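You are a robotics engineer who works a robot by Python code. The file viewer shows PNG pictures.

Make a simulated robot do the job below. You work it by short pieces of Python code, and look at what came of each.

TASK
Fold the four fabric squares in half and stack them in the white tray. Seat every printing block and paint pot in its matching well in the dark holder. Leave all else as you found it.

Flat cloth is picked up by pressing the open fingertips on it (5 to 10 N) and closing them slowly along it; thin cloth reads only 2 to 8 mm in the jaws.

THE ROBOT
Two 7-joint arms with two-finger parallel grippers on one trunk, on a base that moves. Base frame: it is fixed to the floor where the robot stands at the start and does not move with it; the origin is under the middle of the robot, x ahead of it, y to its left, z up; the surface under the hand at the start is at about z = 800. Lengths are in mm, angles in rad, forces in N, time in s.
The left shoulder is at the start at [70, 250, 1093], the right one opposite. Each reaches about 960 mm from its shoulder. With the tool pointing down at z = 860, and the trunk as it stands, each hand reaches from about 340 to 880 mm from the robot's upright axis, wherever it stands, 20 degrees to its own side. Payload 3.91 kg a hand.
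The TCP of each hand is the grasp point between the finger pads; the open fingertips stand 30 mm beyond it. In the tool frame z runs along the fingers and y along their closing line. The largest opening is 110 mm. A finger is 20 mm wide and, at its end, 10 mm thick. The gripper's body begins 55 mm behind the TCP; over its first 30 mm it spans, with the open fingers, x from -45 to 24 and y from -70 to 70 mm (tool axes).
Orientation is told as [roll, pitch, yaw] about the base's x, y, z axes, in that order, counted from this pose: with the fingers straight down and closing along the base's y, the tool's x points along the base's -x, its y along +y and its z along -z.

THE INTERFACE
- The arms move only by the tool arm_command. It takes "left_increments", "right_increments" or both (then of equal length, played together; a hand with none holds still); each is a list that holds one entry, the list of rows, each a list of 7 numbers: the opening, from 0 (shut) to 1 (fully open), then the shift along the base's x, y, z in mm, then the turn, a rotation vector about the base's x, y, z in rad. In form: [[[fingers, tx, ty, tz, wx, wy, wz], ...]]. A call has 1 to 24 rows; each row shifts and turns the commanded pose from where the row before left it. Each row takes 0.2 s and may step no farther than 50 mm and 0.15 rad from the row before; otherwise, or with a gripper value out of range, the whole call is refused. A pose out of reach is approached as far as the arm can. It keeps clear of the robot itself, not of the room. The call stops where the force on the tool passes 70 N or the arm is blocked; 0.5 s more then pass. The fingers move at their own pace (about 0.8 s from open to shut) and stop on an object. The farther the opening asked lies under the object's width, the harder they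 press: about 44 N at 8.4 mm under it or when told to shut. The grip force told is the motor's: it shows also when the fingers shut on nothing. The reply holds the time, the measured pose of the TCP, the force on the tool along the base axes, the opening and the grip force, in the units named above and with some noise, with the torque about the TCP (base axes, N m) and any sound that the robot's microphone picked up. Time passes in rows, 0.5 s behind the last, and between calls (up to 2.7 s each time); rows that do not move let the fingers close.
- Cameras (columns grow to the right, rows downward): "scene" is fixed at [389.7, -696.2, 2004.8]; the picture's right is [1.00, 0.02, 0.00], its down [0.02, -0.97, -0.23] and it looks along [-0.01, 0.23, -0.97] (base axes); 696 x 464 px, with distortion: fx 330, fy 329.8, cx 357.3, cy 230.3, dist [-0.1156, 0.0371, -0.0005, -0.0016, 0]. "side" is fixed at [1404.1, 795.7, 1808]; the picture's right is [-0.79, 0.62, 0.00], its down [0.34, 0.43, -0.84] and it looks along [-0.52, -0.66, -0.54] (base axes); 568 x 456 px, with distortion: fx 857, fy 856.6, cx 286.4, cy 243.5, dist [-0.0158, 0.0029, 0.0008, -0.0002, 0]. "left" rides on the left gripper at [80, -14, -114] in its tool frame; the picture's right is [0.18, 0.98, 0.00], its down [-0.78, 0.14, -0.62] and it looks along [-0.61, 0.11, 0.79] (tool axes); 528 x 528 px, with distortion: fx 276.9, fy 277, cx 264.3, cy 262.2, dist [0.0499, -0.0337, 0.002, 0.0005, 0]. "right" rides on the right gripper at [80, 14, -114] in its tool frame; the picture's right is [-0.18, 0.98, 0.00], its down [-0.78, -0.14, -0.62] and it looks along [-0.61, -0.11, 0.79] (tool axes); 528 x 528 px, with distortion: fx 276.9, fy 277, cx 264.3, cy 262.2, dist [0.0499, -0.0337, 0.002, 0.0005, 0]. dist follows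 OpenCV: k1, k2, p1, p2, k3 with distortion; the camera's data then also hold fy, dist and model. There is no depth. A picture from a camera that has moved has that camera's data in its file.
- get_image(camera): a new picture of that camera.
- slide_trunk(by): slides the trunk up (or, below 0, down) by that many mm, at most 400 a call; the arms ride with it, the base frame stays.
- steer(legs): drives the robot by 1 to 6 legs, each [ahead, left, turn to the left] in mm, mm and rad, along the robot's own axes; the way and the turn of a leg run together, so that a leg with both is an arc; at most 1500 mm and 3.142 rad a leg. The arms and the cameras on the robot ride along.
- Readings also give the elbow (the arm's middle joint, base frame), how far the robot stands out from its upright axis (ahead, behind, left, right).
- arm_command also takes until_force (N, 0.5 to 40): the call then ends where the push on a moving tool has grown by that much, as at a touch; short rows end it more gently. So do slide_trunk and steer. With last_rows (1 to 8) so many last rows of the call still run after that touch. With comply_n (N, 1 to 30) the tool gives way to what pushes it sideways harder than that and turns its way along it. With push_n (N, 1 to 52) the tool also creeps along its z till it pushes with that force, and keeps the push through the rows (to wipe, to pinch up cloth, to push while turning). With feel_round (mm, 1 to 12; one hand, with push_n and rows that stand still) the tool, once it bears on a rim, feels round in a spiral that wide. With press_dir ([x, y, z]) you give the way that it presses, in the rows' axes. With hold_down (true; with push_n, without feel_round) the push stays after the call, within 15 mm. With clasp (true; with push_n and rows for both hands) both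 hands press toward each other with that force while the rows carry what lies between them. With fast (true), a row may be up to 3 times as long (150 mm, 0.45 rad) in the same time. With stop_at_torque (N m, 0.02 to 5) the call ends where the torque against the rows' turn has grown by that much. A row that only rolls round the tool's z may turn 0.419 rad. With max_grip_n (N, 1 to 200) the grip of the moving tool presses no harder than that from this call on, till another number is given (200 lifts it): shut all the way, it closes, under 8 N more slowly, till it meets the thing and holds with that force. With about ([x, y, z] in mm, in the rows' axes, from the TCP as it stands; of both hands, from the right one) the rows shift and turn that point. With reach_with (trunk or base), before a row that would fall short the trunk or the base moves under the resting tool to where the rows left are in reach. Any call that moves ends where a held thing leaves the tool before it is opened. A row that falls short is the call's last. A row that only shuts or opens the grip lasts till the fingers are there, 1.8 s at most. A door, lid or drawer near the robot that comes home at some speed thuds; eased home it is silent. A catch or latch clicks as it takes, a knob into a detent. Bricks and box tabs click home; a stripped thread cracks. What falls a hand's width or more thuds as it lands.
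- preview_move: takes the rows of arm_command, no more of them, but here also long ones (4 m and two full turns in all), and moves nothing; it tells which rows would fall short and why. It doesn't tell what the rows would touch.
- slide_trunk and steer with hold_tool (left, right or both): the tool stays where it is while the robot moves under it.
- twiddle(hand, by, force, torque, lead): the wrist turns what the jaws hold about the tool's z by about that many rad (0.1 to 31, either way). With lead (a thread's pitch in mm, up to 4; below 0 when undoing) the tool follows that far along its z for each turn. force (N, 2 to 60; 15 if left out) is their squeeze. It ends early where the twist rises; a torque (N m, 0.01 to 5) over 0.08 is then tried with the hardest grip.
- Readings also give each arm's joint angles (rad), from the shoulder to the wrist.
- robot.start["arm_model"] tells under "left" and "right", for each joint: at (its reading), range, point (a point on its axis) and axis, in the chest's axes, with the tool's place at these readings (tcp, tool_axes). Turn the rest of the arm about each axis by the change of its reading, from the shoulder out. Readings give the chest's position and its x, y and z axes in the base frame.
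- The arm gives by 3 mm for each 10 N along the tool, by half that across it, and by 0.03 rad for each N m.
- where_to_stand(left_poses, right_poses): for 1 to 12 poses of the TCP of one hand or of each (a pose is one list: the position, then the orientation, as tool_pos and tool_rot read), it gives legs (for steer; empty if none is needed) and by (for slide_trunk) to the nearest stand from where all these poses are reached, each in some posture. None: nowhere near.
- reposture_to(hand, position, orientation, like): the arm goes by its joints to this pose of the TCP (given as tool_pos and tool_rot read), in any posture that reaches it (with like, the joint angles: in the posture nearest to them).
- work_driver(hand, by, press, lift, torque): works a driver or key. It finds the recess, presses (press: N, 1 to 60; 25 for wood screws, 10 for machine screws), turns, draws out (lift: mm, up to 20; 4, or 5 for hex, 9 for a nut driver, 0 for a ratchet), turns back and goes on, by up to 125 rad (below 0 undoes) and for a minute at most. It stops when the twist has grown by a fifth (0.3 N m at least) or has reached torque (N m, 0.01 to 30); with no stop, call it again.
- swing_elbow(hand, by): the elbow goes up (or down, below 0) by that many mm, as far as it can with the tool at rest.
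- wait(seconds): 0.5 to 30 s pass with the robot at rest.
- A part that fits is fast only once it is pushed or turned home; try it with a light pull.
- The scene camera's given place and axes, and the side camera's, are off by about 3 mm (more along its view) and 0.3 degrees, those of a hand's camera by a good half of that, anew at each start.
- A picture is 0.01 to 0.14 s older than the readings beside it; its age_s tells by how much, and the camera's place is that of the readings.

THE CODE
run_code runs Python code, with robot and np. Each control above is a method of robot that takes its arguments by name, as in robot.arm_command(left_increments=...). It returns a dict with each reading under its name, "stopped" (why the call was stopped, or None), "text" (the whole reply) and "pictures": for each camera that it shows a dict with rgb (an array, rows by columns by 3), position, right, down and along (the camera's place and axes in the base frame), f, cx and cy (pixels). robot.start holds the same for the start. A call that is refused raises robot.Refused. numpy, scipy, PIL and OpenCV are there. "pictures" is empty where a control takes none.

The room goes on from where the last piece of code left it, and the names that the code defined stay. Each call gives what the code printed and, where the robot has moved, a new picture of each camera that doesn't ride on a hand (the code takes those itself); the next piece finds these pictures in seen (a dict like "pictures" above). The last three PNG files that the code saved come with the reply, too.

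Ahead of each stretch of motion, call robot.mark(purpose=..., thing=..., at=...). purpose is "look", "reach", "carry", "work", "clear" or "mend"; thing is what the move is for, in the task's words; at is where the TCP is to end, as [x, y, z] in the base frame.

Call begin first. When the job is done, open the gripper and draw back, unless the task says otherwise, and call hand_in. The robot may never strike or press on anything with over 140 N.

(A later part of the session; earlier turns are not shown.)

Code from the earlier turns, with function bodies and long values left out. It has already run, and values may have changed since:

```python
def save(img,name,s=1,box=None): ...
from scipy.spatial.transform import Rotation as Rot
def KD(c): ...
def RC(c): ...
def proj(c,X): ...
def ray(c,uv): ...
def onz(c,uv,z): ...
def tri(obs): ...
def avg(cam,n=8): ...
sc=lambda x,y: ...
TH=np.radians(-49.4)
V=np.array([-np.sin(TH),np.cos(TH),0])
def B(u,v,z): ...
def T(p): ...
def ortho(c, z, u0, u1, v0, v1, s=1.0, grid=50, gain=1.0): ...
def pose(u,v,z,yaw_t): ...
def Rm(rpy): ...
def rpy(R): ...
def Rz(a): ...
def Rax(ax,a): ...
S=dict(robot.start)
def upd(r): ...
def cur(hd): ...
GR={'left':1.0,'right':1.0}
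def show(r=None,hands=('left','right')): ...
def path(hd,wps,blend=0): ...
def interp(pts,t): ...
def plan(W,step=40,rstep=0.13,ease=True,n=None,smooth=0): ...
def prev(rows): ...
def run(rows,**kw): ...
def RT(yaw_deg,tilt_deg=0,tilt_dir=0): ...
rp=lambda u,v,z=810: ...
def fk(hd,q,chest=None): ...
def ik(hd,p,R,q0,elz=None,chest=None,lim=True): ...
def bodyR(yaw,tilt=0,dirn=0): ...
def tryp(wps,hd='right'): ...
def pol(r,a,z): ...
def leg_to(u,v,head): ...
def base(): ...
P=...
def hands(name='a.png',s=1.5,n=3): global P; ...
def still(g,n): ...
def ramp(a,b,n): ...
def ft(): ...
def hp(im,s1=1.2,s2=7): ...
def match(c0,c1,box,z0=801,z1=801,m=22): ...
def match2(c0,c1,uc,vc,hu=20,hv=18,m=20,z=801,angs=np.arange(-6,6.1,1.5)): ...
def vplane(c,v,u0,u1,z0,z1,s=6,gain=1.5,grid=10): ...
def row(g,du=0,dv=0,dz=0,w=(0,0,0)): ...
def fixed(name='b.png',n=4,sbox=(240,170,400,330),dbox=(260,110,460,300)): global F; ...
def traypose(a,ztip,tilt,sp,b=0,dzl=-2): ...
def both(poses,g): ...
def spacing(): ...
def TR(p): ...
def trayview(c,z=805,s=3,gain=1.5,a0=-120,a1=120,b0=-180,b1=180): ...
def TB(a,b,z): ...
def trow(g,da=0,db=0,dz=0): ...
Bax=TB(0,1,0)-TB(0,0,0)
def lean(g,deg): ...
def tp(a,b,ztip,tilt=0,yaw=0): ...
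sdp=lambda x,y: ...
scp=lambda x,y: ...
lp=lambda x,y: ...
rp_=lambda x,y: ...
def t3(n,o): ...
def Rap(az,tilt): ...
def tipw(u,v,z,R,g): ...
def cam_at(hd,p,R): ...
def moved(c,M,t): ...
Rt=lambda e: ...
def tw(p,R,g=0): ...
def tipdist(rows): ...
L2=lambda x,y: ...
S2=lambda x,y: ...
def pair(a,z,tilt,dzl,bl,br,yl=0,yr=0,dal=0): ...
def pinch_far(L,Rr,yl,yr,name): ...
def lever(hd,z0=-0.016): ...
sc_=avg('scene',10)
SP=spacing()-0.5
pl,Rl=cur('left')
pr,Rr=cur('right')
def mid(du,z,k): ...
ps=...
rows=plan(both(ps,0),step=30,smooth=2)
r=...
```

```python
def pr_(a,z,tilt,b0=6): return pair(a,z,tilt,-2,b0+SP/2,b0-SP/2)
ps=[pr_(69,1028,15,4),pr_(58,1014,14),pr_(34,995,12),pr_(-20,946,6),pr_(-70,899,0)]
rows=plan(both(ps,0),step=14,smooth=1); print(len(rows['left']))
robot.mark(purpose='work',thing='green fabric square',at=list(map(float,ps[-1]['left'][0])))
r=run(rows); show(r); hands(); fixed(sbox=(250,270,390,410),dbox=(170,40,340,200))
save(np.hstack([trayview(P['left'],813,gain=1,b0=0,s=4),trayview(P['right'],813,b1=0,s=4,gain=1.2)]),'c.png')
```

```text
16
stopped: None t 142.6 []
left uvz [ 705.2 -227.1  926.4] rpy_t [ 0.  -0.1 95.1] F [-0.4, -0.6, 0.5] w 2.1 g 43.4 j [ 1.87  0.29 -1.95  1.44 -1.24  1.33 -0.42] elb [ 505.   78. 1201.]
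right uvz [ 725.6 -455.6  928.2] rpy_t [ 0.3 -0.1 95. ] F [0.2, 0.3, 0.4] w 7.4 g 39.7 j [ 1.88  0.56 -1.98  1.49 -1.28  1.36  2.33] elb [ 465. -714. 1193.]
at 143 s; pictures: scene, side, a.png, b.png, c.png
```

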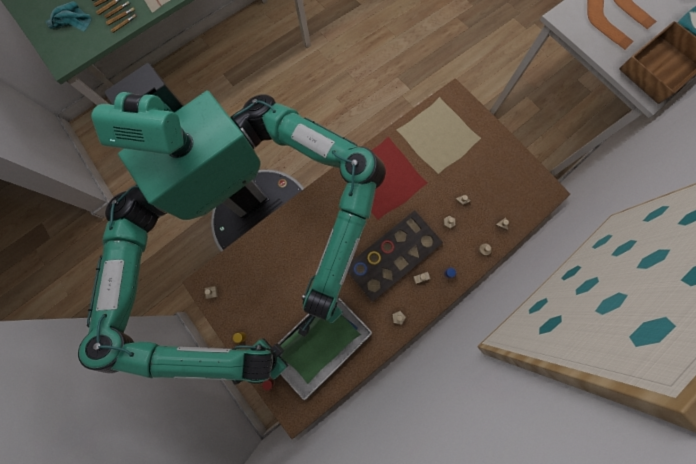

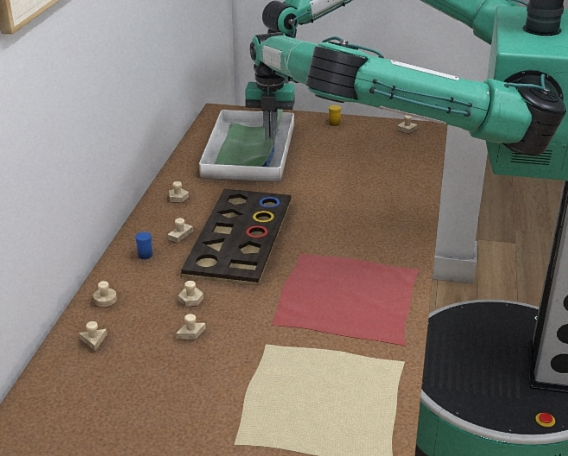

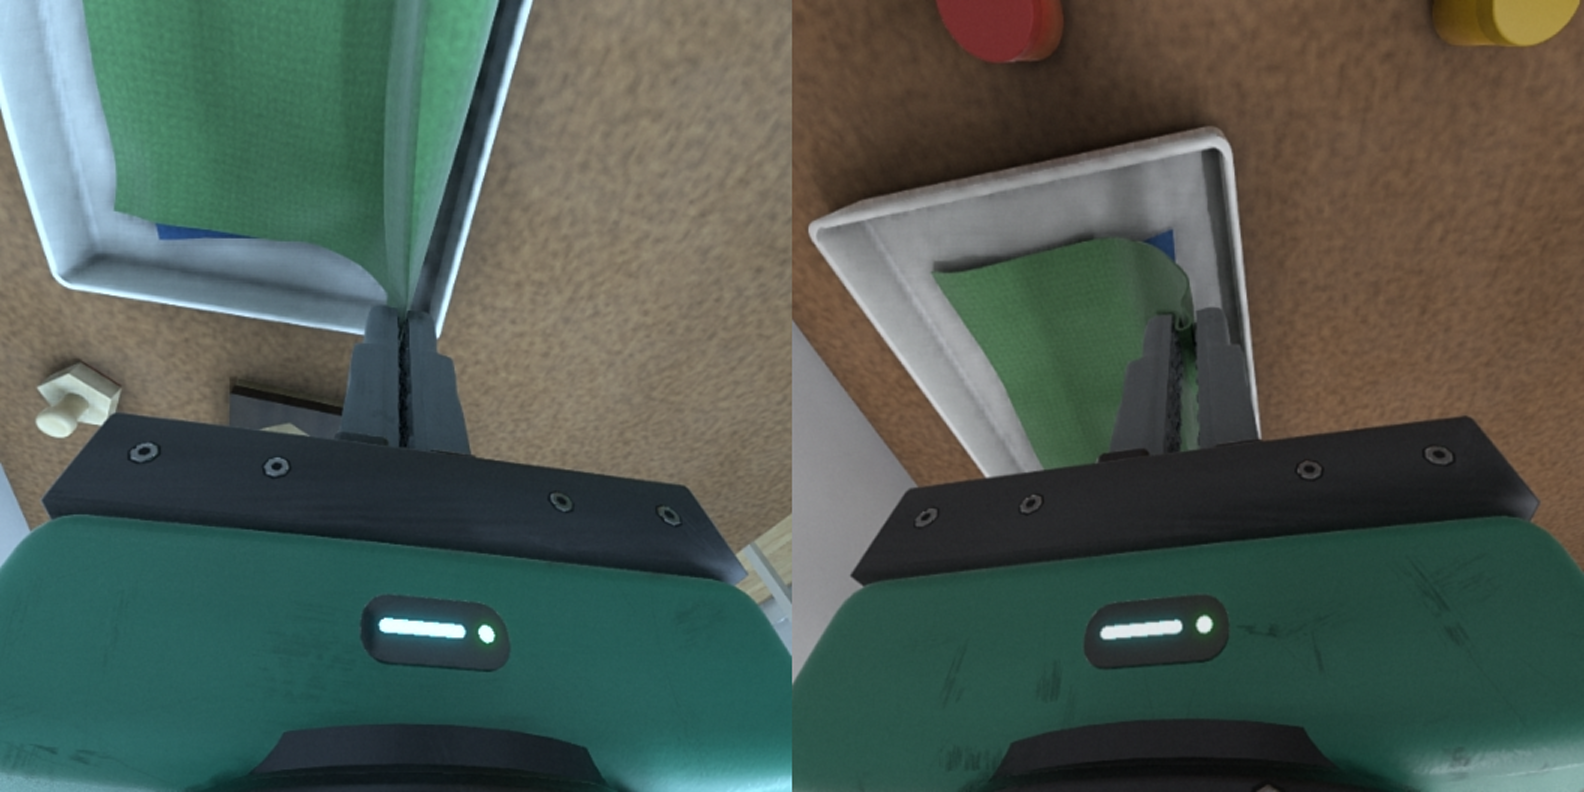

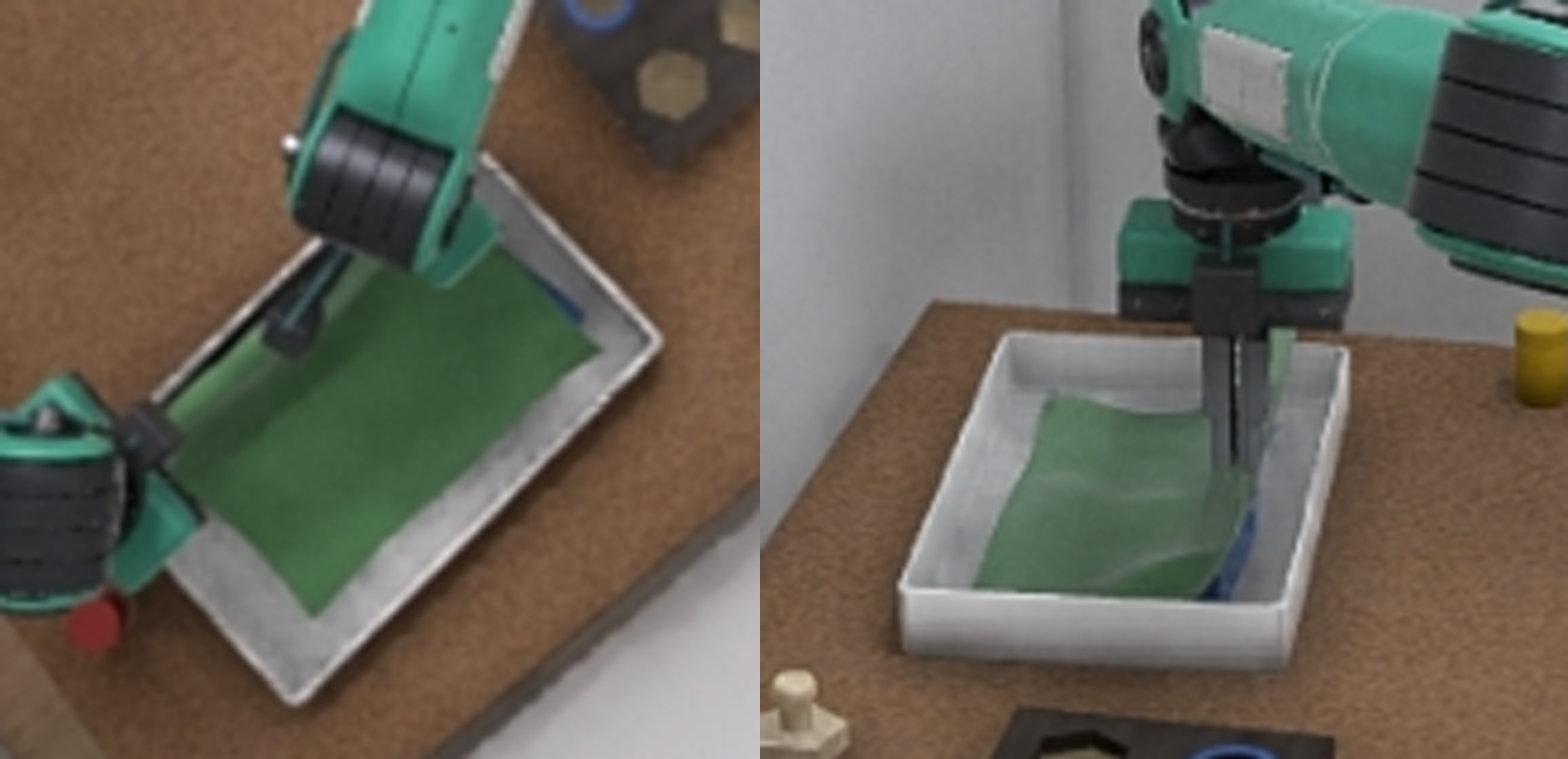

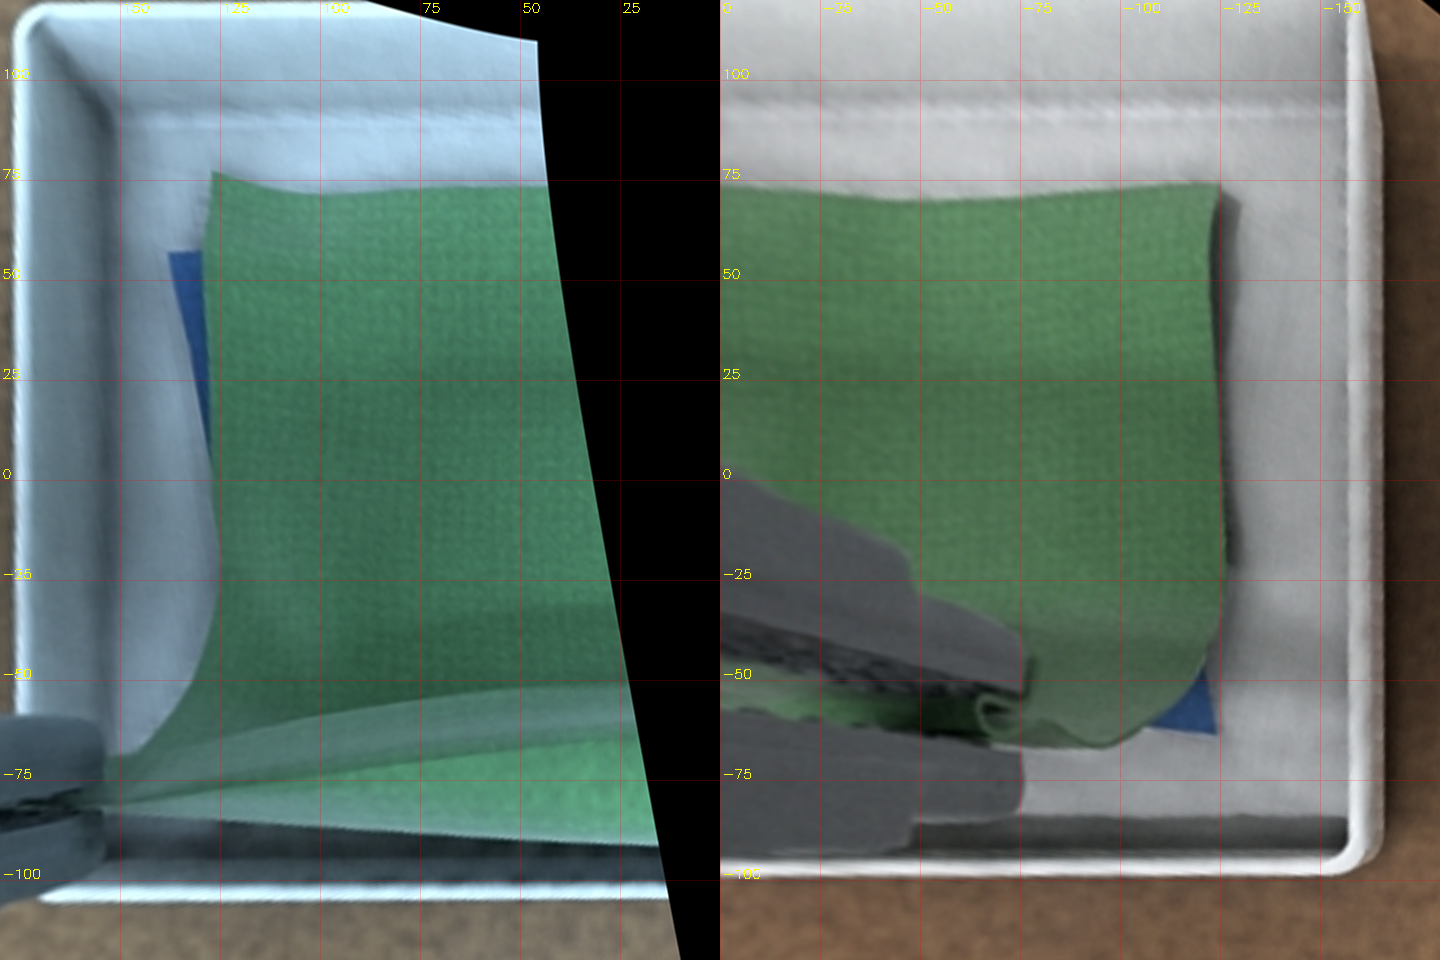

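```python
def pr2(a,z,tilt=0,bl=116,br=-113): return pair(a,z,tilt,-2,bl,br)
ps=[pr2(-42,897,0,118,-111),pr2(-2,879),pr2(26,853),pr2(39,830),pr2(34,816)]
rows=plan(both(ps,0),step=14,smooth=0); print(len(rows['left']),tipdist(rows))
robot.mark(purpose='work',thing='green fabric square',at=list(map(float,ps[-1]['left'][0])))
r=run(rows); show(r); ft()
hands(); save(np.hstack([trayview(P['left'],813,gain=1,b0=0,s=4),trayview(P['right'],813,b1=0,s=4,gain=1.2)]),'c.png')
```

```text
13 [229. 229. 229. 229. 229. 229. 229. 229. 229. 229. 229. 229. 229.]
stopped: None t 145.8 []
left uvz [ 810.2 -222.6  844.1] rpy_t [-0.2 -0.1 95. ] F [-0.6, -0.5, 0.9] w 2.1 g 44.3 j [ 1.67  0.12 -1.98  0.94 -1.26  1.31 -0.72] elb [ 530.   12. 1125.]
right uvz [ 830.1 -450.2  846. ] rpy_t [-0.6  0.2 95.1] F [0.3, 0.3, 0.5] w 7.4 g 39.3 j [ 1.68  0.34 -1.97  0.99 -1.29  1.32  2.08] elb [ 513. -634. 1124.]
left F [-0.  -0.8  0.9] M [ 0.075 -0.051 -0.02 ]
right F [-0.   0.4  0.5] M [-0.021 -0.009  0.   ]
at 146 s; pictures: scene, side, a.png, c.png
```

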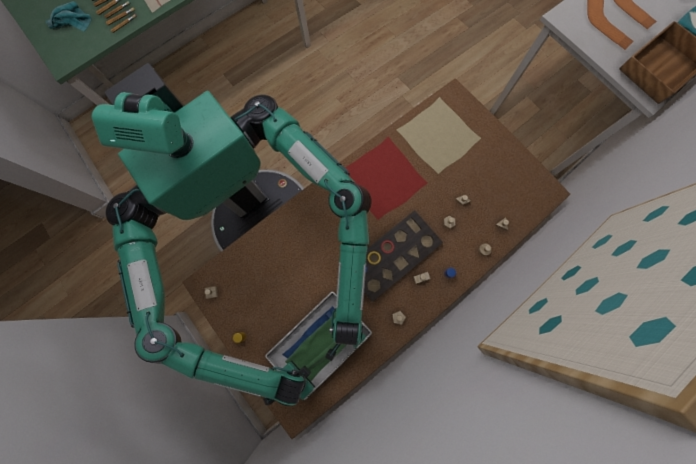

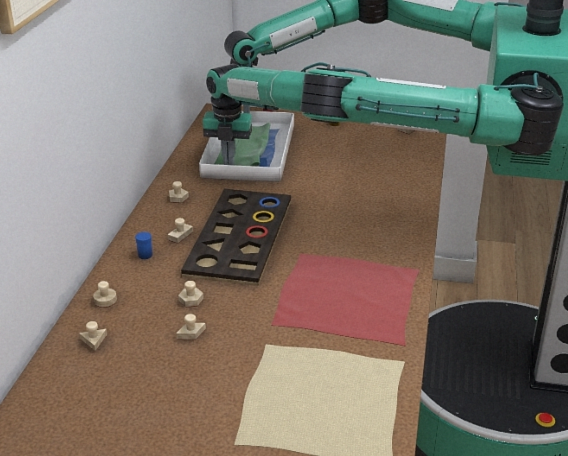

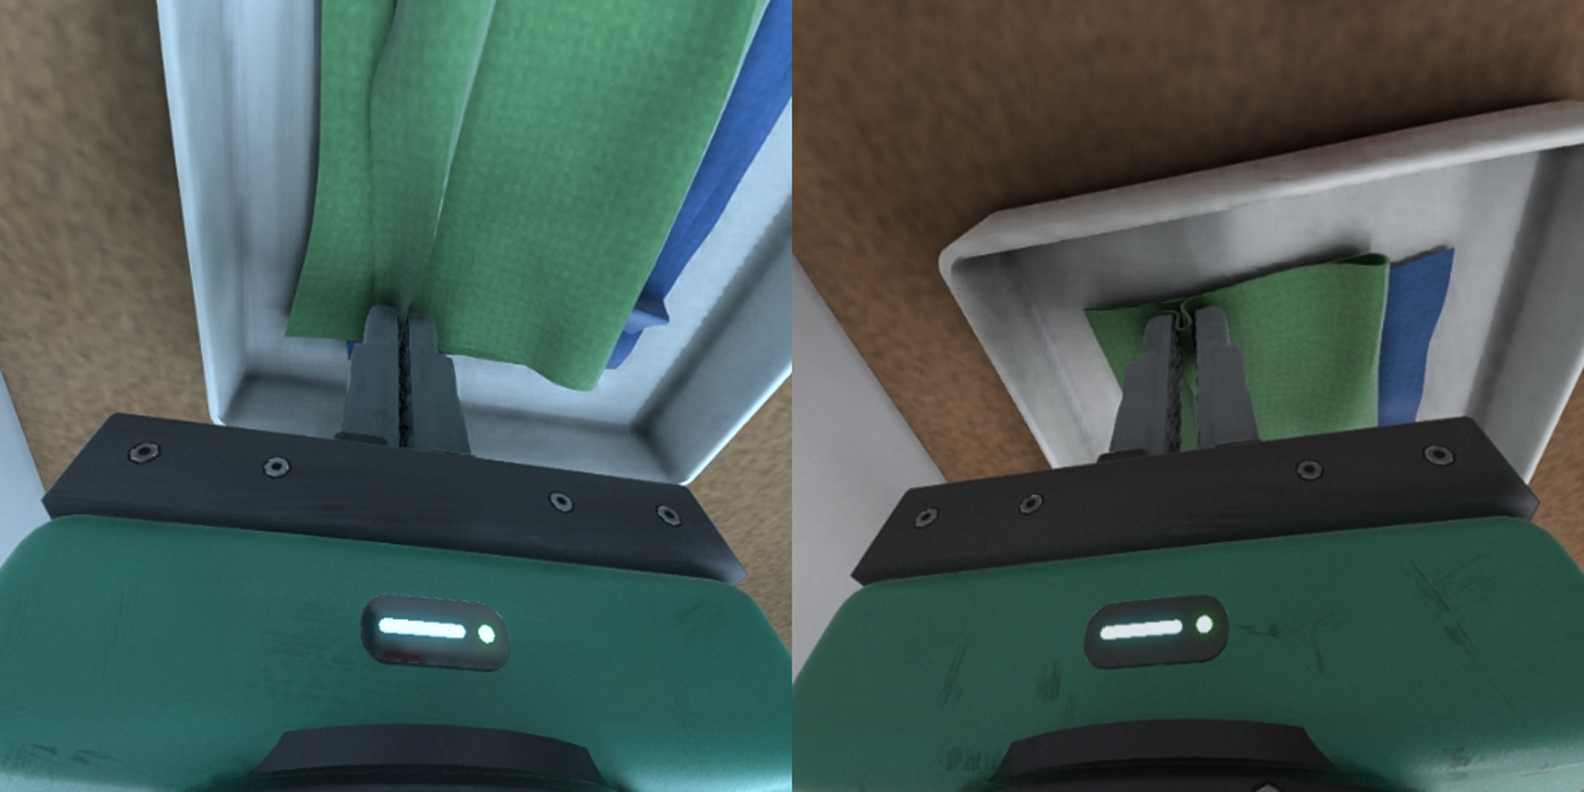

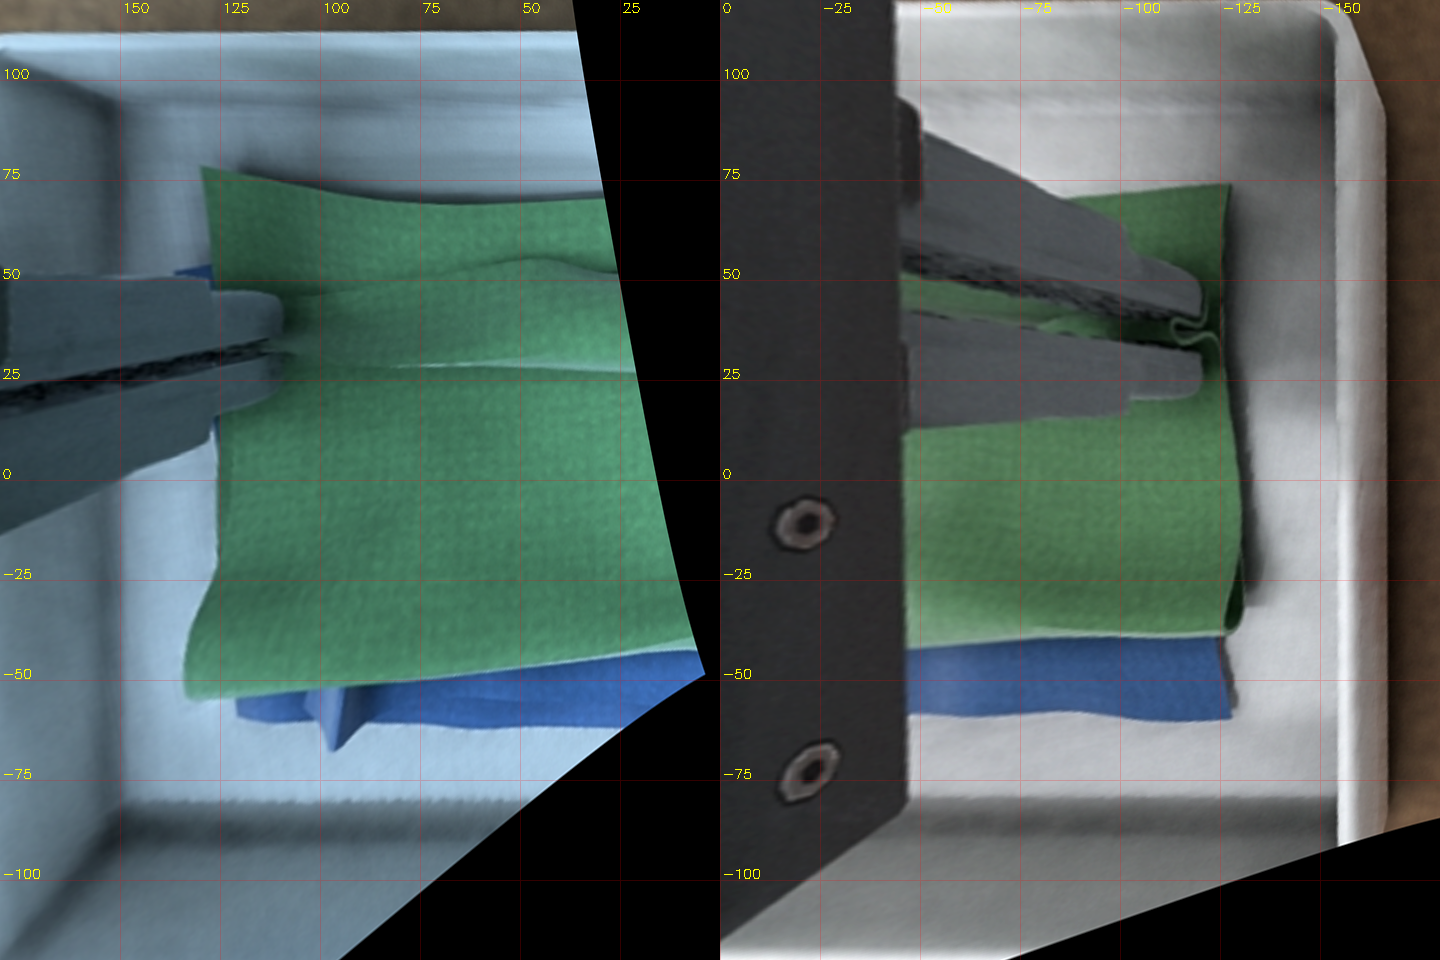

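```python
r=run({'left':still(0,5),'right':still(0,5)},push_n=3.5); show(r); ft(); print(lever('left',-0.05),lever('right',-0.01))
```

```text
stopped: None t 147.3 []
left uvz [ 810.  -222.2  841. ] rpy_t [-0.2 -0.1 95. ] F [-0.6, -0.5, 0.9] w 2.1 g 43.9 j [ 1.67  0.12 -1.98  0.94 -1.26  1.31 -0.72] elb [ 531.   12. 1123.]
right uvz [ 829.6 -450.3  840.9] rpy_t [-0.6  0.2 95.1] F [0.2, 0.2, 1.2] w 7.4 g 39.9 j [ 1.67  0.34 -1.97  0.99 -1.3   1.31  2.08] elb [ 513. -635. 1122.]
left F [-0.  -0.8  0.9] M [ 0.053 -0.046 -0.03 ]
right F [-0.   0.3  1.2] M [ 0.024 -0.034  0.   ]
-4.1 20.2
at 147 s; pictures: scene, side
```

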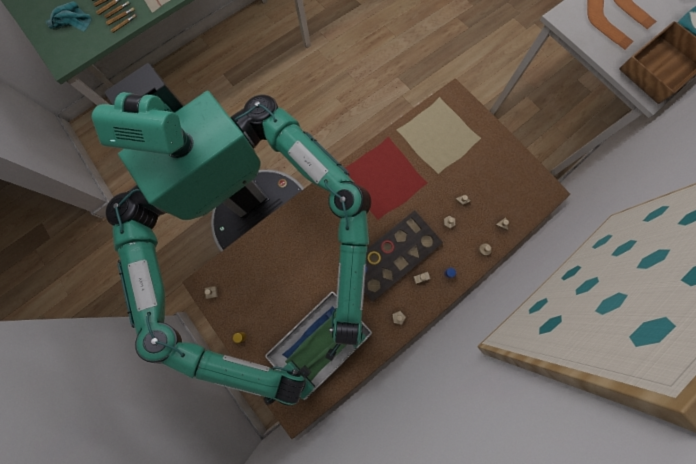

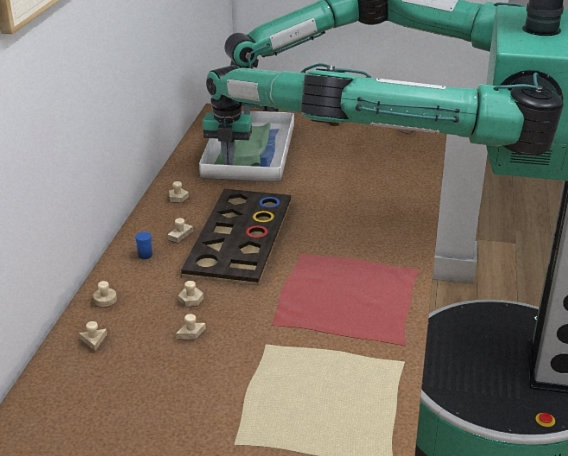

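```python
def lrow(g,da,dz,deg): return trow(g,da,0,dz)[:4]+list(map(float,Bax*np.radians(deg)))
r=run({'left':[lrow(0,0.7,-3.5,1.6),trow(0),trow(0)],'right':[lrow(0,0.9,-1.5,1.9),trow(0),trow(0)]},push_n=4); show(r); ft(); print(lever('left',-0.05),lever('right',-0.01))
if min(S['left_wrist_force'][2],S['right_wrist_force'][2])>2:
    r=run({'left':[trow(g,2.7) for g in (0.07,0.12,0.17,0.22,0.27)]+[trow(0.27)],'right':[trow(g,2.7) for g in (0.12,0.17,0.22,0.27,0.32)]+[trow(0.32)]}); show(r); ft()
    hands(); save(np.hstack([trayview(P['left'],811,gain=1,b0=0,s=4),trayview(P['right'],811,b1=0,s=4,gain=1.2)]),'c.png')
```

```text
stopped: None t 148.5 []
left uvz [ 810.7 -222.2  837.8] rpy_t [ 1.5  0.2 95. ] F [-0.6, 0.0, 3.3] w 2.1 g 43.4 j [ 1.65  0.11 -1.97  0.9  -1.24  1.33 -0.75] elb [ 531.    7. 1117.]
right uvz [ 830.7 -449.9  839.9] rpy_t [ 1.5  0.1 95.1] F [-0.1, -0.1, 4.6] w 7.4 g 39.3 j [ 1.66  0.32 -1.96  0.93 -1.27  1.35  2.05] elb [ 516. -625. 1117.]
left F [-0.4 -0.5  3.3] M [ 0.067 -0.044 -0.02 ]
right F [ 0.  -0.1  4.6] M [-0.008 -0.086  0.01 ]
1.9 16.4
stopped: None t 149.9 []
left uvz [ 824.  -221.3  838.1] rpy_t [ 1.4 -0.1 95. ] F [-0.3, -0.1, 1.8] w 29.9 g 0.1 j [ 1.64  0.08 -1.96  0.81 -1.24  1.35 -0.8 ] elb [ 532.   -6. 1111.]
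right uvz [ 843.8 -448.7  840. ] rpy_t [ 1.4  0.2 95.1] F [0.0, 0.1, 3.6] w 34.9 g 0.1 j [ 1.64  0.28 -1.96  0.85 -1.27  1.36  2.  ] elb [ 521. -611. 1111.]
left F [-0.1 -0.3  1.8] M [ 0.035  0.01  -0.01 ]
right F [-0.1  0.1  3.6] M [ 0.01  -0.035  0.   ]
at 150 s; pictures: scene, side, a.png, c.png
```

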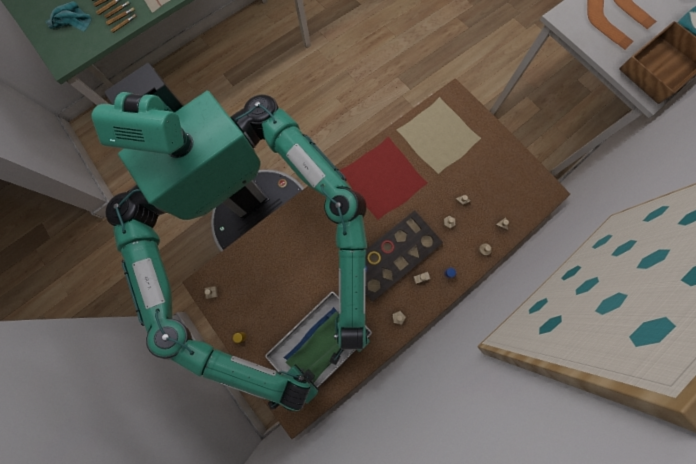

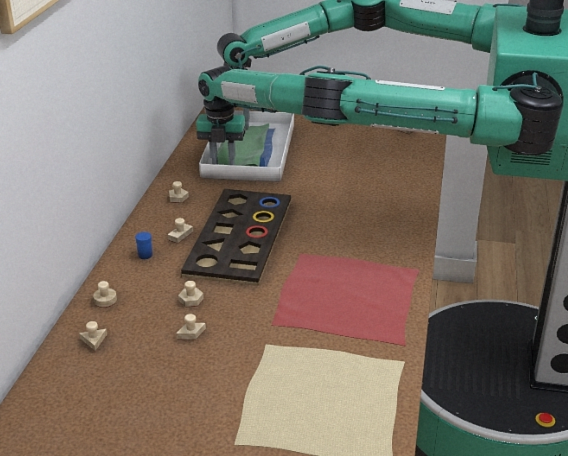

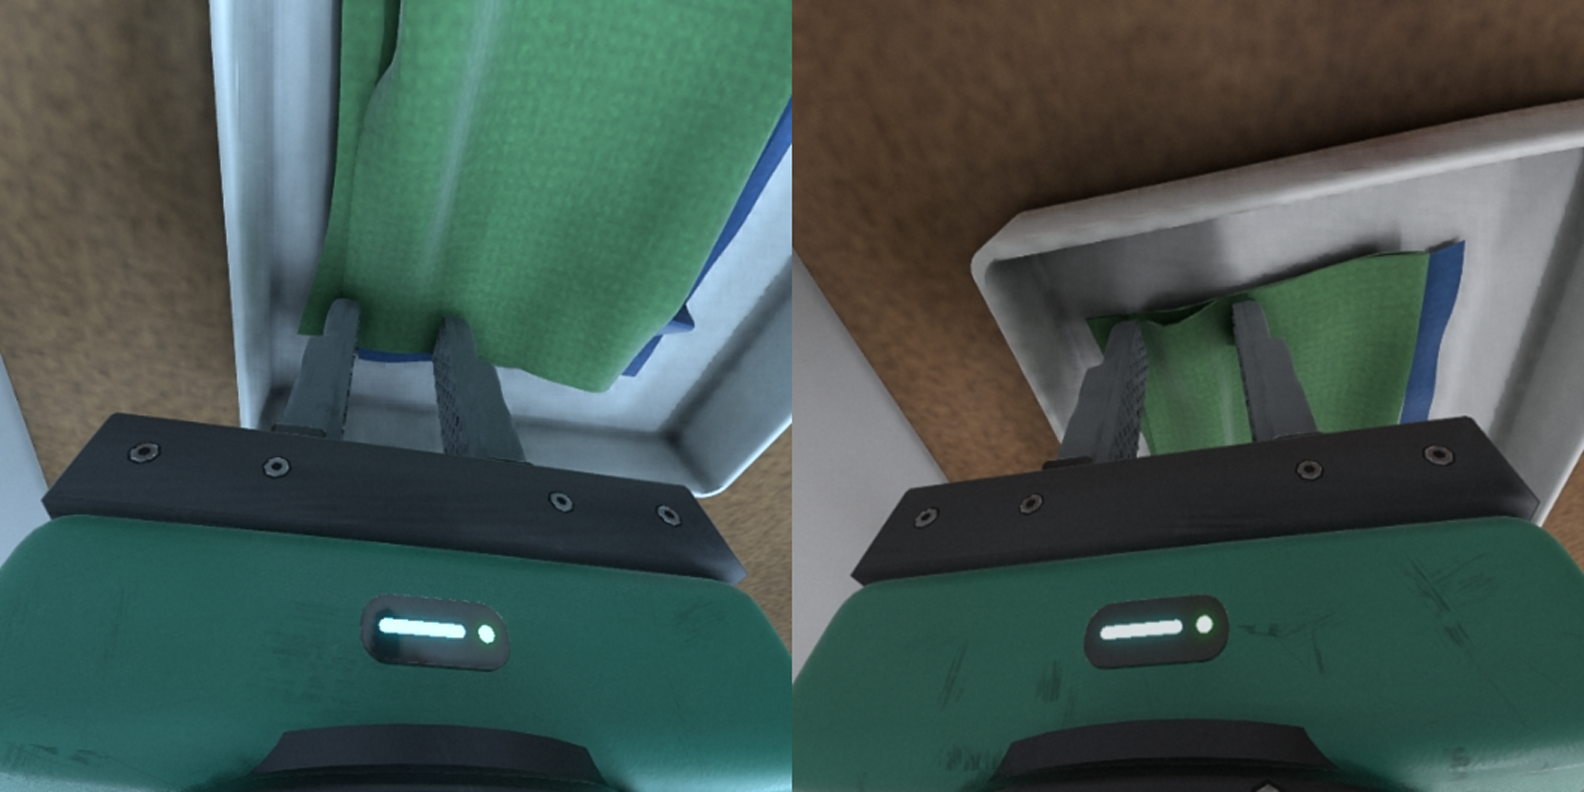

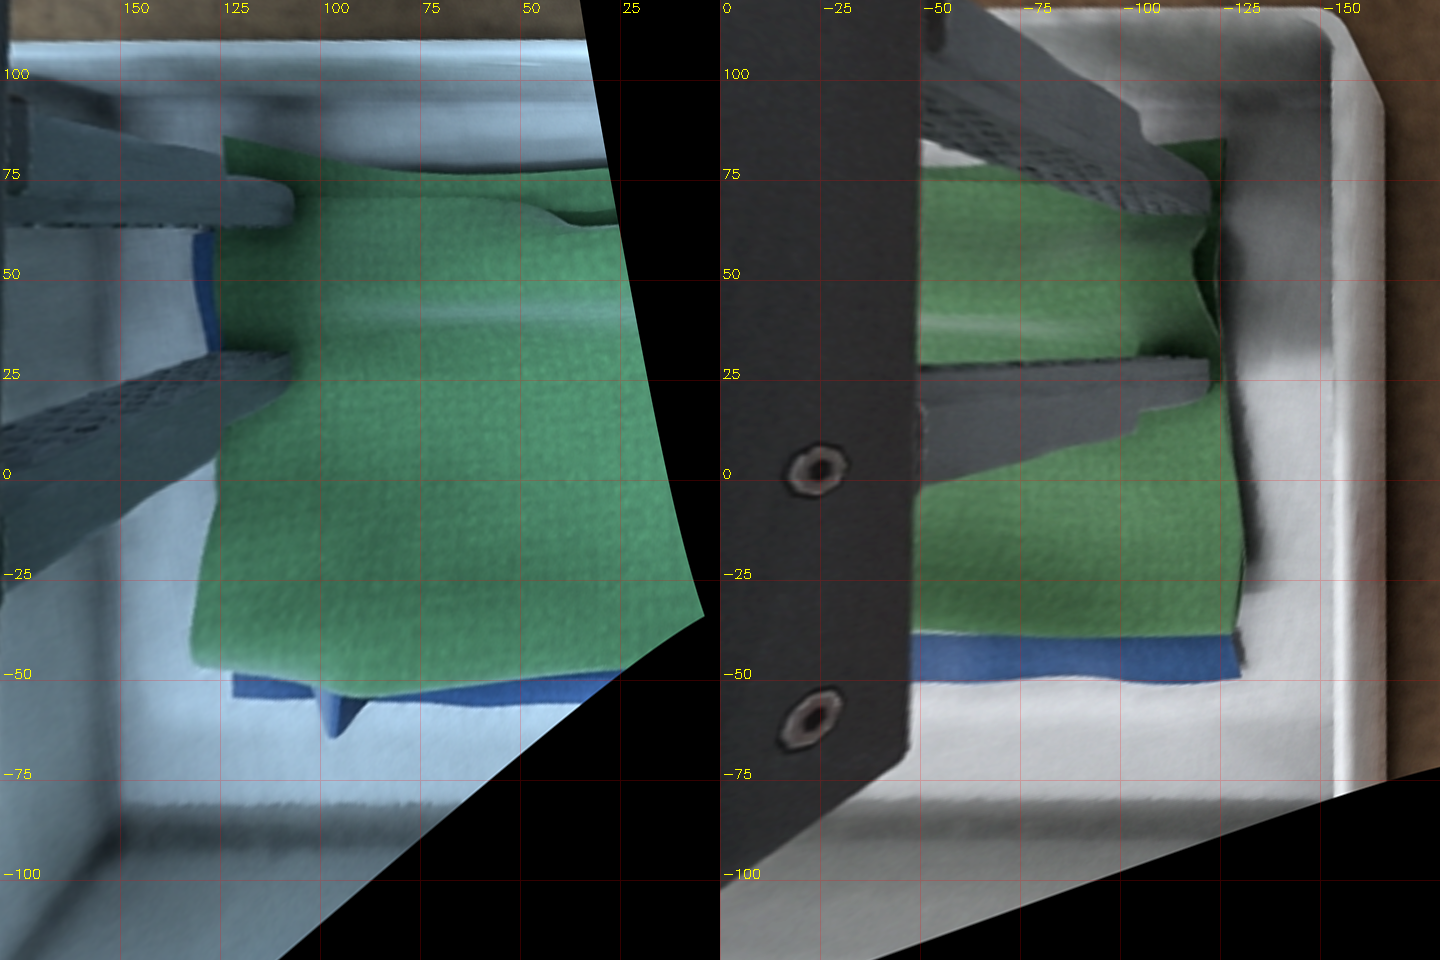

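```python
def go_next(L,Rr,bu,bv,name,g=0.38):
    b=base()[0]; d=np.array([bu,bv])-b
    pl,Rl=cur('left'); pr,Rr0=cur('right')
    robot.mark(purpose='clear',thing=S.get('_thing','fabric square'),at=list(map(float,pl+[0,0,70])))
    W={'left':[(pl+[0,0,25],Rl,GR['left']),(pl+B(-25,0,80),Rl,g),(B(L[0]-d[0],L[1]-d[1],915),RT(90),g)],
       'right':[(pr+[0,0,25],Rr0,GR['right']),(pr+B(-25,0,80),Rr0,g),(B(Rr[0]-d[0],Rr[1]-d[1],915),RT(90),g)]}
    rows=plan(W,step=36,smooth=0); r=robot.preview_move(**{hd+'_increments':[v] for hd,v in rows.items()})
    assert 'short' not in r['text'],r['text']
    r=run(rows); assert not r['stopped'],r['stopped']
    save(trayview(avg('scene',10),812,3,1.7),'c.png')
    robot.mark(purpose='reach',thing=name,at=list(map(float,B(*L,915))))
    r=upd(robot.steer(legs=[leg_to(bu,bv,TH)])); show(r); print(base())
    hands(n=5)
    save(np.hstack([ortho(P[c],801,440,620,v0,v0+150,5,10) for c,v0 in [('left',round(L[1],-1)-100),('right',round(Rr[1],-1)-50)]]),'b.png')
S['_thing']='green fabric square'
go_next((551,340),(548,114),60,215,'red fabric square')
```

```text
stopped: None t 156.4 []
left uvz [552.9 335.9 914.4] rpy_t [ 0.2  0.3 90.3] F [0.1, -0.3, 0.4] w 41.0 g 0.1 j [ 1.98  0.62 -2.01  2.05 -1.36  1.25 -0.24] elb [ 444.  675. 1219.]
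right uvz [549.8 109.7 913.1] rpy_t [ 0.3  0.1 90. ] F [-0.1, 0.2, 0.5] w 40.9 g 0.1 j [ 1.95  0.54 -1.97  2.02 -1.36  1.26  2.95] elb [ 460. -232. 1215.]
(array([ 58.5, 210.7]), -0.33)
at 156 s; pictures: scene, side, c.png, a.png, b.png
```

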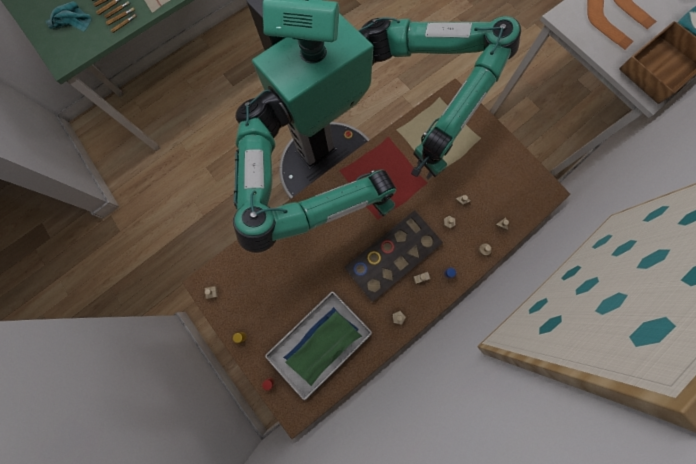

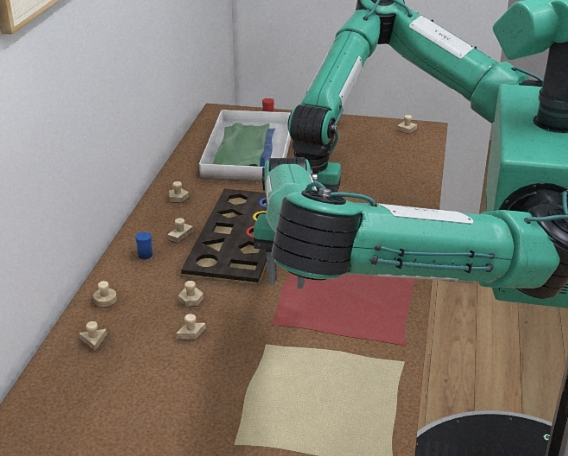

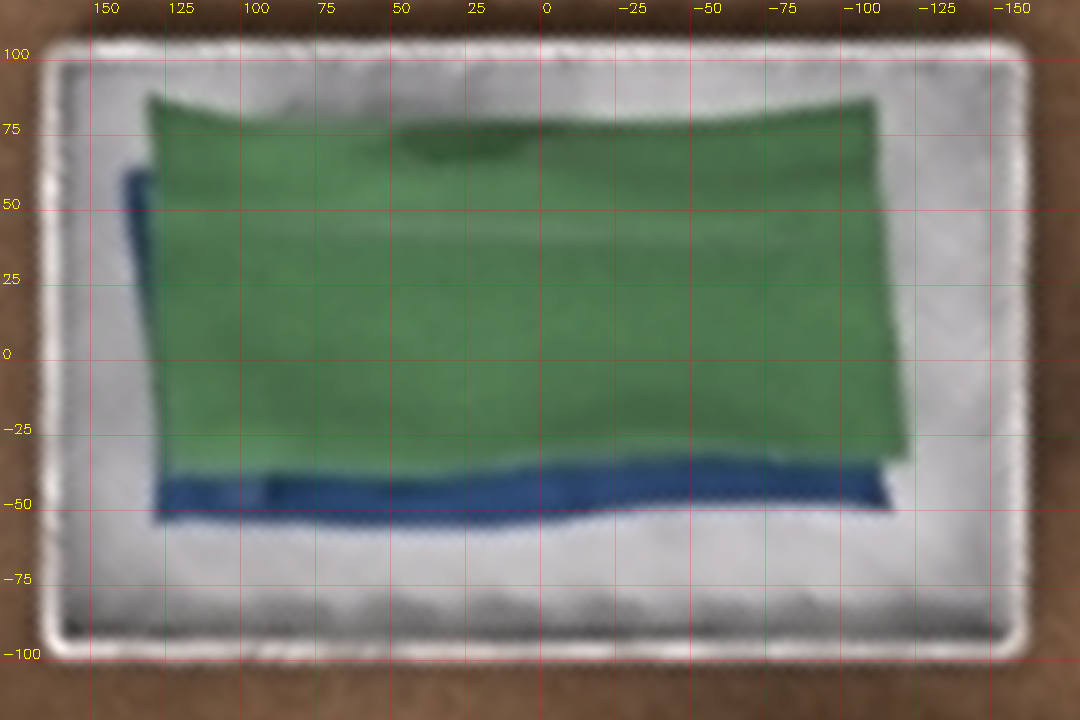

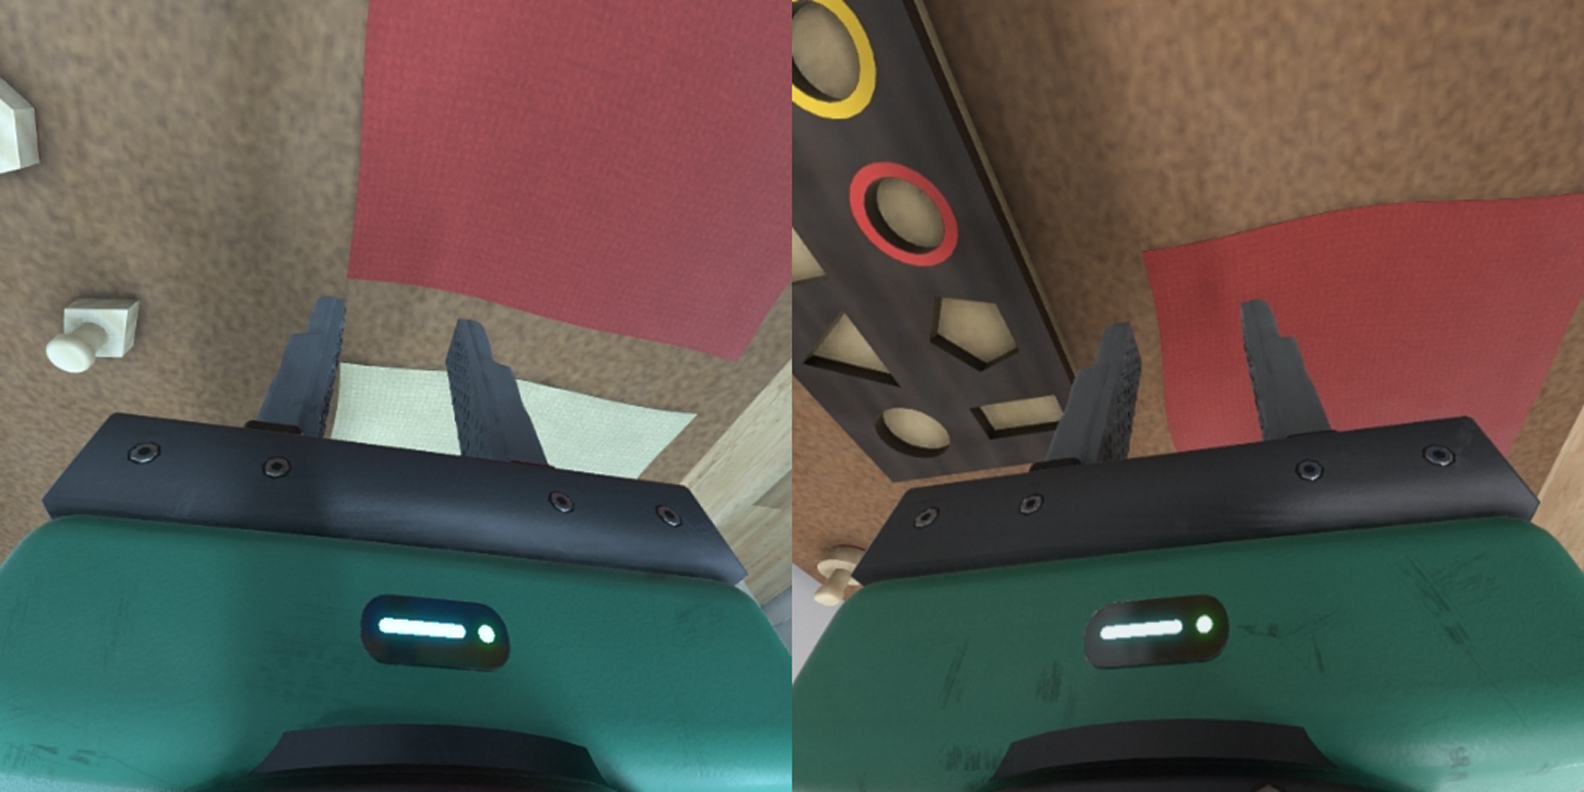

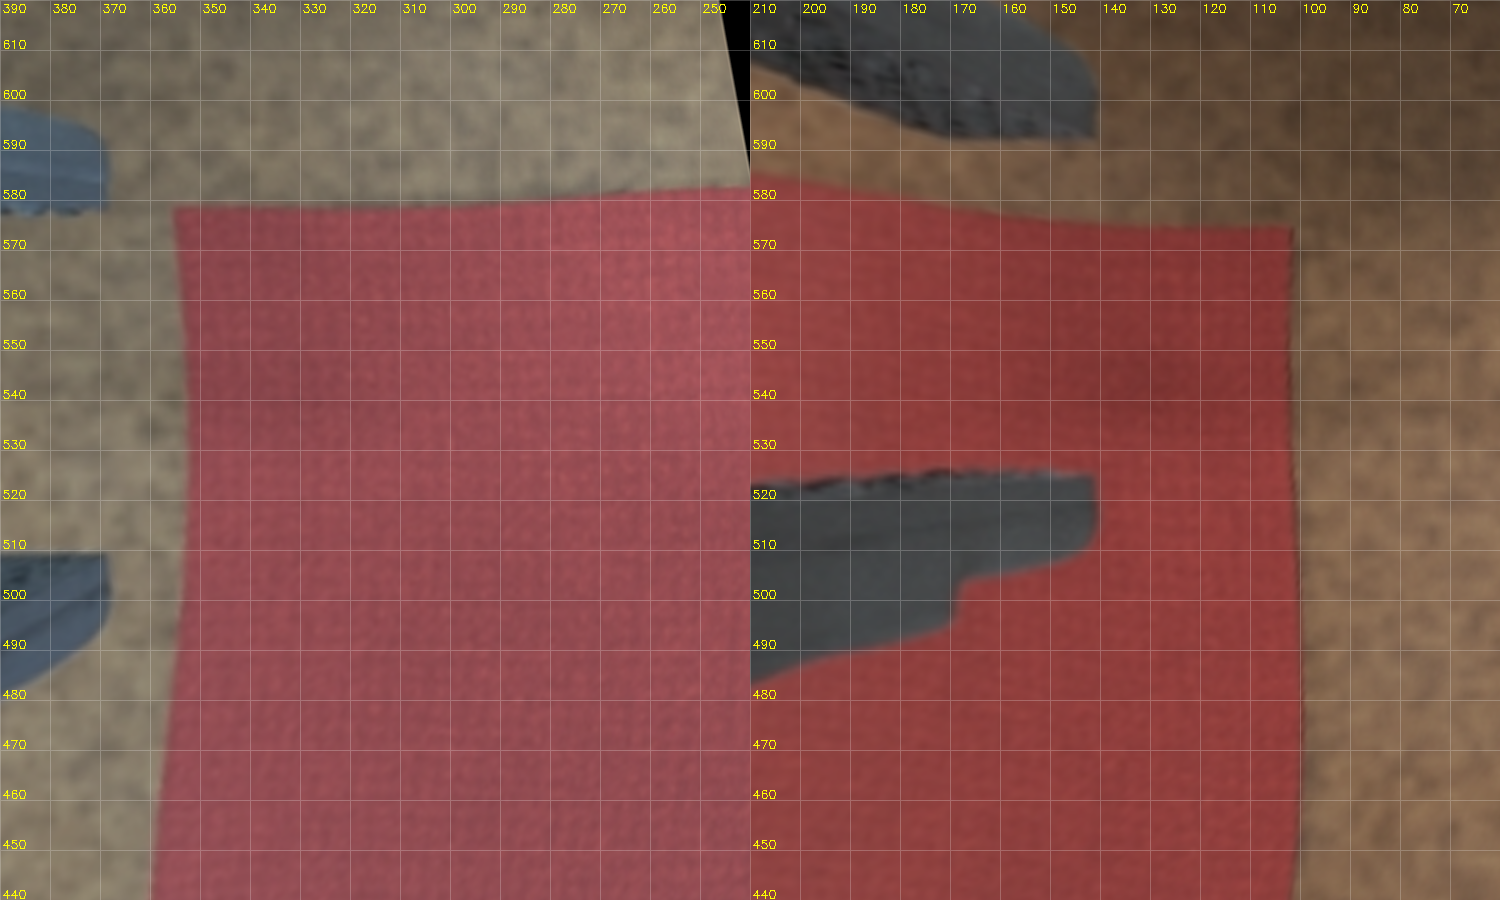

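```python
def pinch2(L,Rr,yl,yr,name,g=0.375,ll=0.4,lr=0.0):
    z0={hd:T(np.array(S[hd+'_wrist_torque']))[1] for hd in('left','right')}
    rows=plan({'left':[(B(*L,831.5),RT(yl,ll,180),g)],'right':[(B(*Rr,833.5),RT(yr,lr,180),g)]},step=22)
    r=robot.preview_move(**{hd+'_increments':[v] for hd,v in rows.items()}); assert 'short' not in r['text'],r['text']
    robot.mark(purpose='reach',thing=name,at=list(map(float,B(*L,829))))
    r=run(rows); assert not r['stopped'],r['stopped']
    robot.mark(purpose='work',thing=name,at=list(map(float,B(*L,829))))
    r=run({'left':still(g,5),'right':still(g,5)},push_n=7); ft()
    for k in range(2):
        lv={hd:lever(hd,z0[hd]) for hd in z0}; print('lever',lv)
        if max(abs(x) for x in lv.values())<12: break
        r=run({hd:[row(g,0,0,0,V*np.radians(-np.clip(lv[hd]*0.022,-0.6,0.6)))]+still(g,2) for hd in lv},push_n=7); ft()
    else: print('lever',{hd:lever(hd,z0[hd]) for hd in z0})
    cl=ramp(g,0.12,7)+still(0,2)
    r=run({'left':cl,'right':cl},push_n=7); show(r); ft()
    hands(n=4)
    save(np.hstack([ortho(P[c],801,440,620,v0,v0+150,5,10) for c,v0 in [('left',round(L[1],-1)-100),('right',round(Rr[1],-1)-50)]]),'b.png')
pinch2((552.5,342.5),(548.5,112),90,92,'red fabric square')
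```

```text
left F [-1.   2.   8.4] M [ 0.099  0.1   -0.03 ]
right F [-0.8 -0.2  7.7] M [ 0.014  0.001 -0.02 ]
lever {'left': -3.1, 'right': 1.3}
stopped: None t 163.0 []
left uvz [551.9 343.4 829.1] rpy_t [ 0.2 -0.1 89.7] F [-1.3, -0.2, 7.2] w 2.1 g 44.3 j [ 1.84  0.6  -2.1   2.03 -1.53  1.14 -0.2 ] elb [ 463.  668. 1175.]
right uvz [547.8 113.3 830.8] rpy_t [ 0.1 -0.3 92. ] F [-2.1, 1.2, 6.9] w 2.2 g 44.0 j [ 1.81  0.51 -2.05  2.01 -1.53  1.16  2.97] elb [ 479. -221. 1169.]
left F [-0.7 -1.1  7.2] M [ 0.029  0.08  -0.01 ]
right F [-2.3 -0.8  6.9] M [-0.002  0.028 -0.03 ]
at 163 s; pictures: scene, side, a.png, b.png
```

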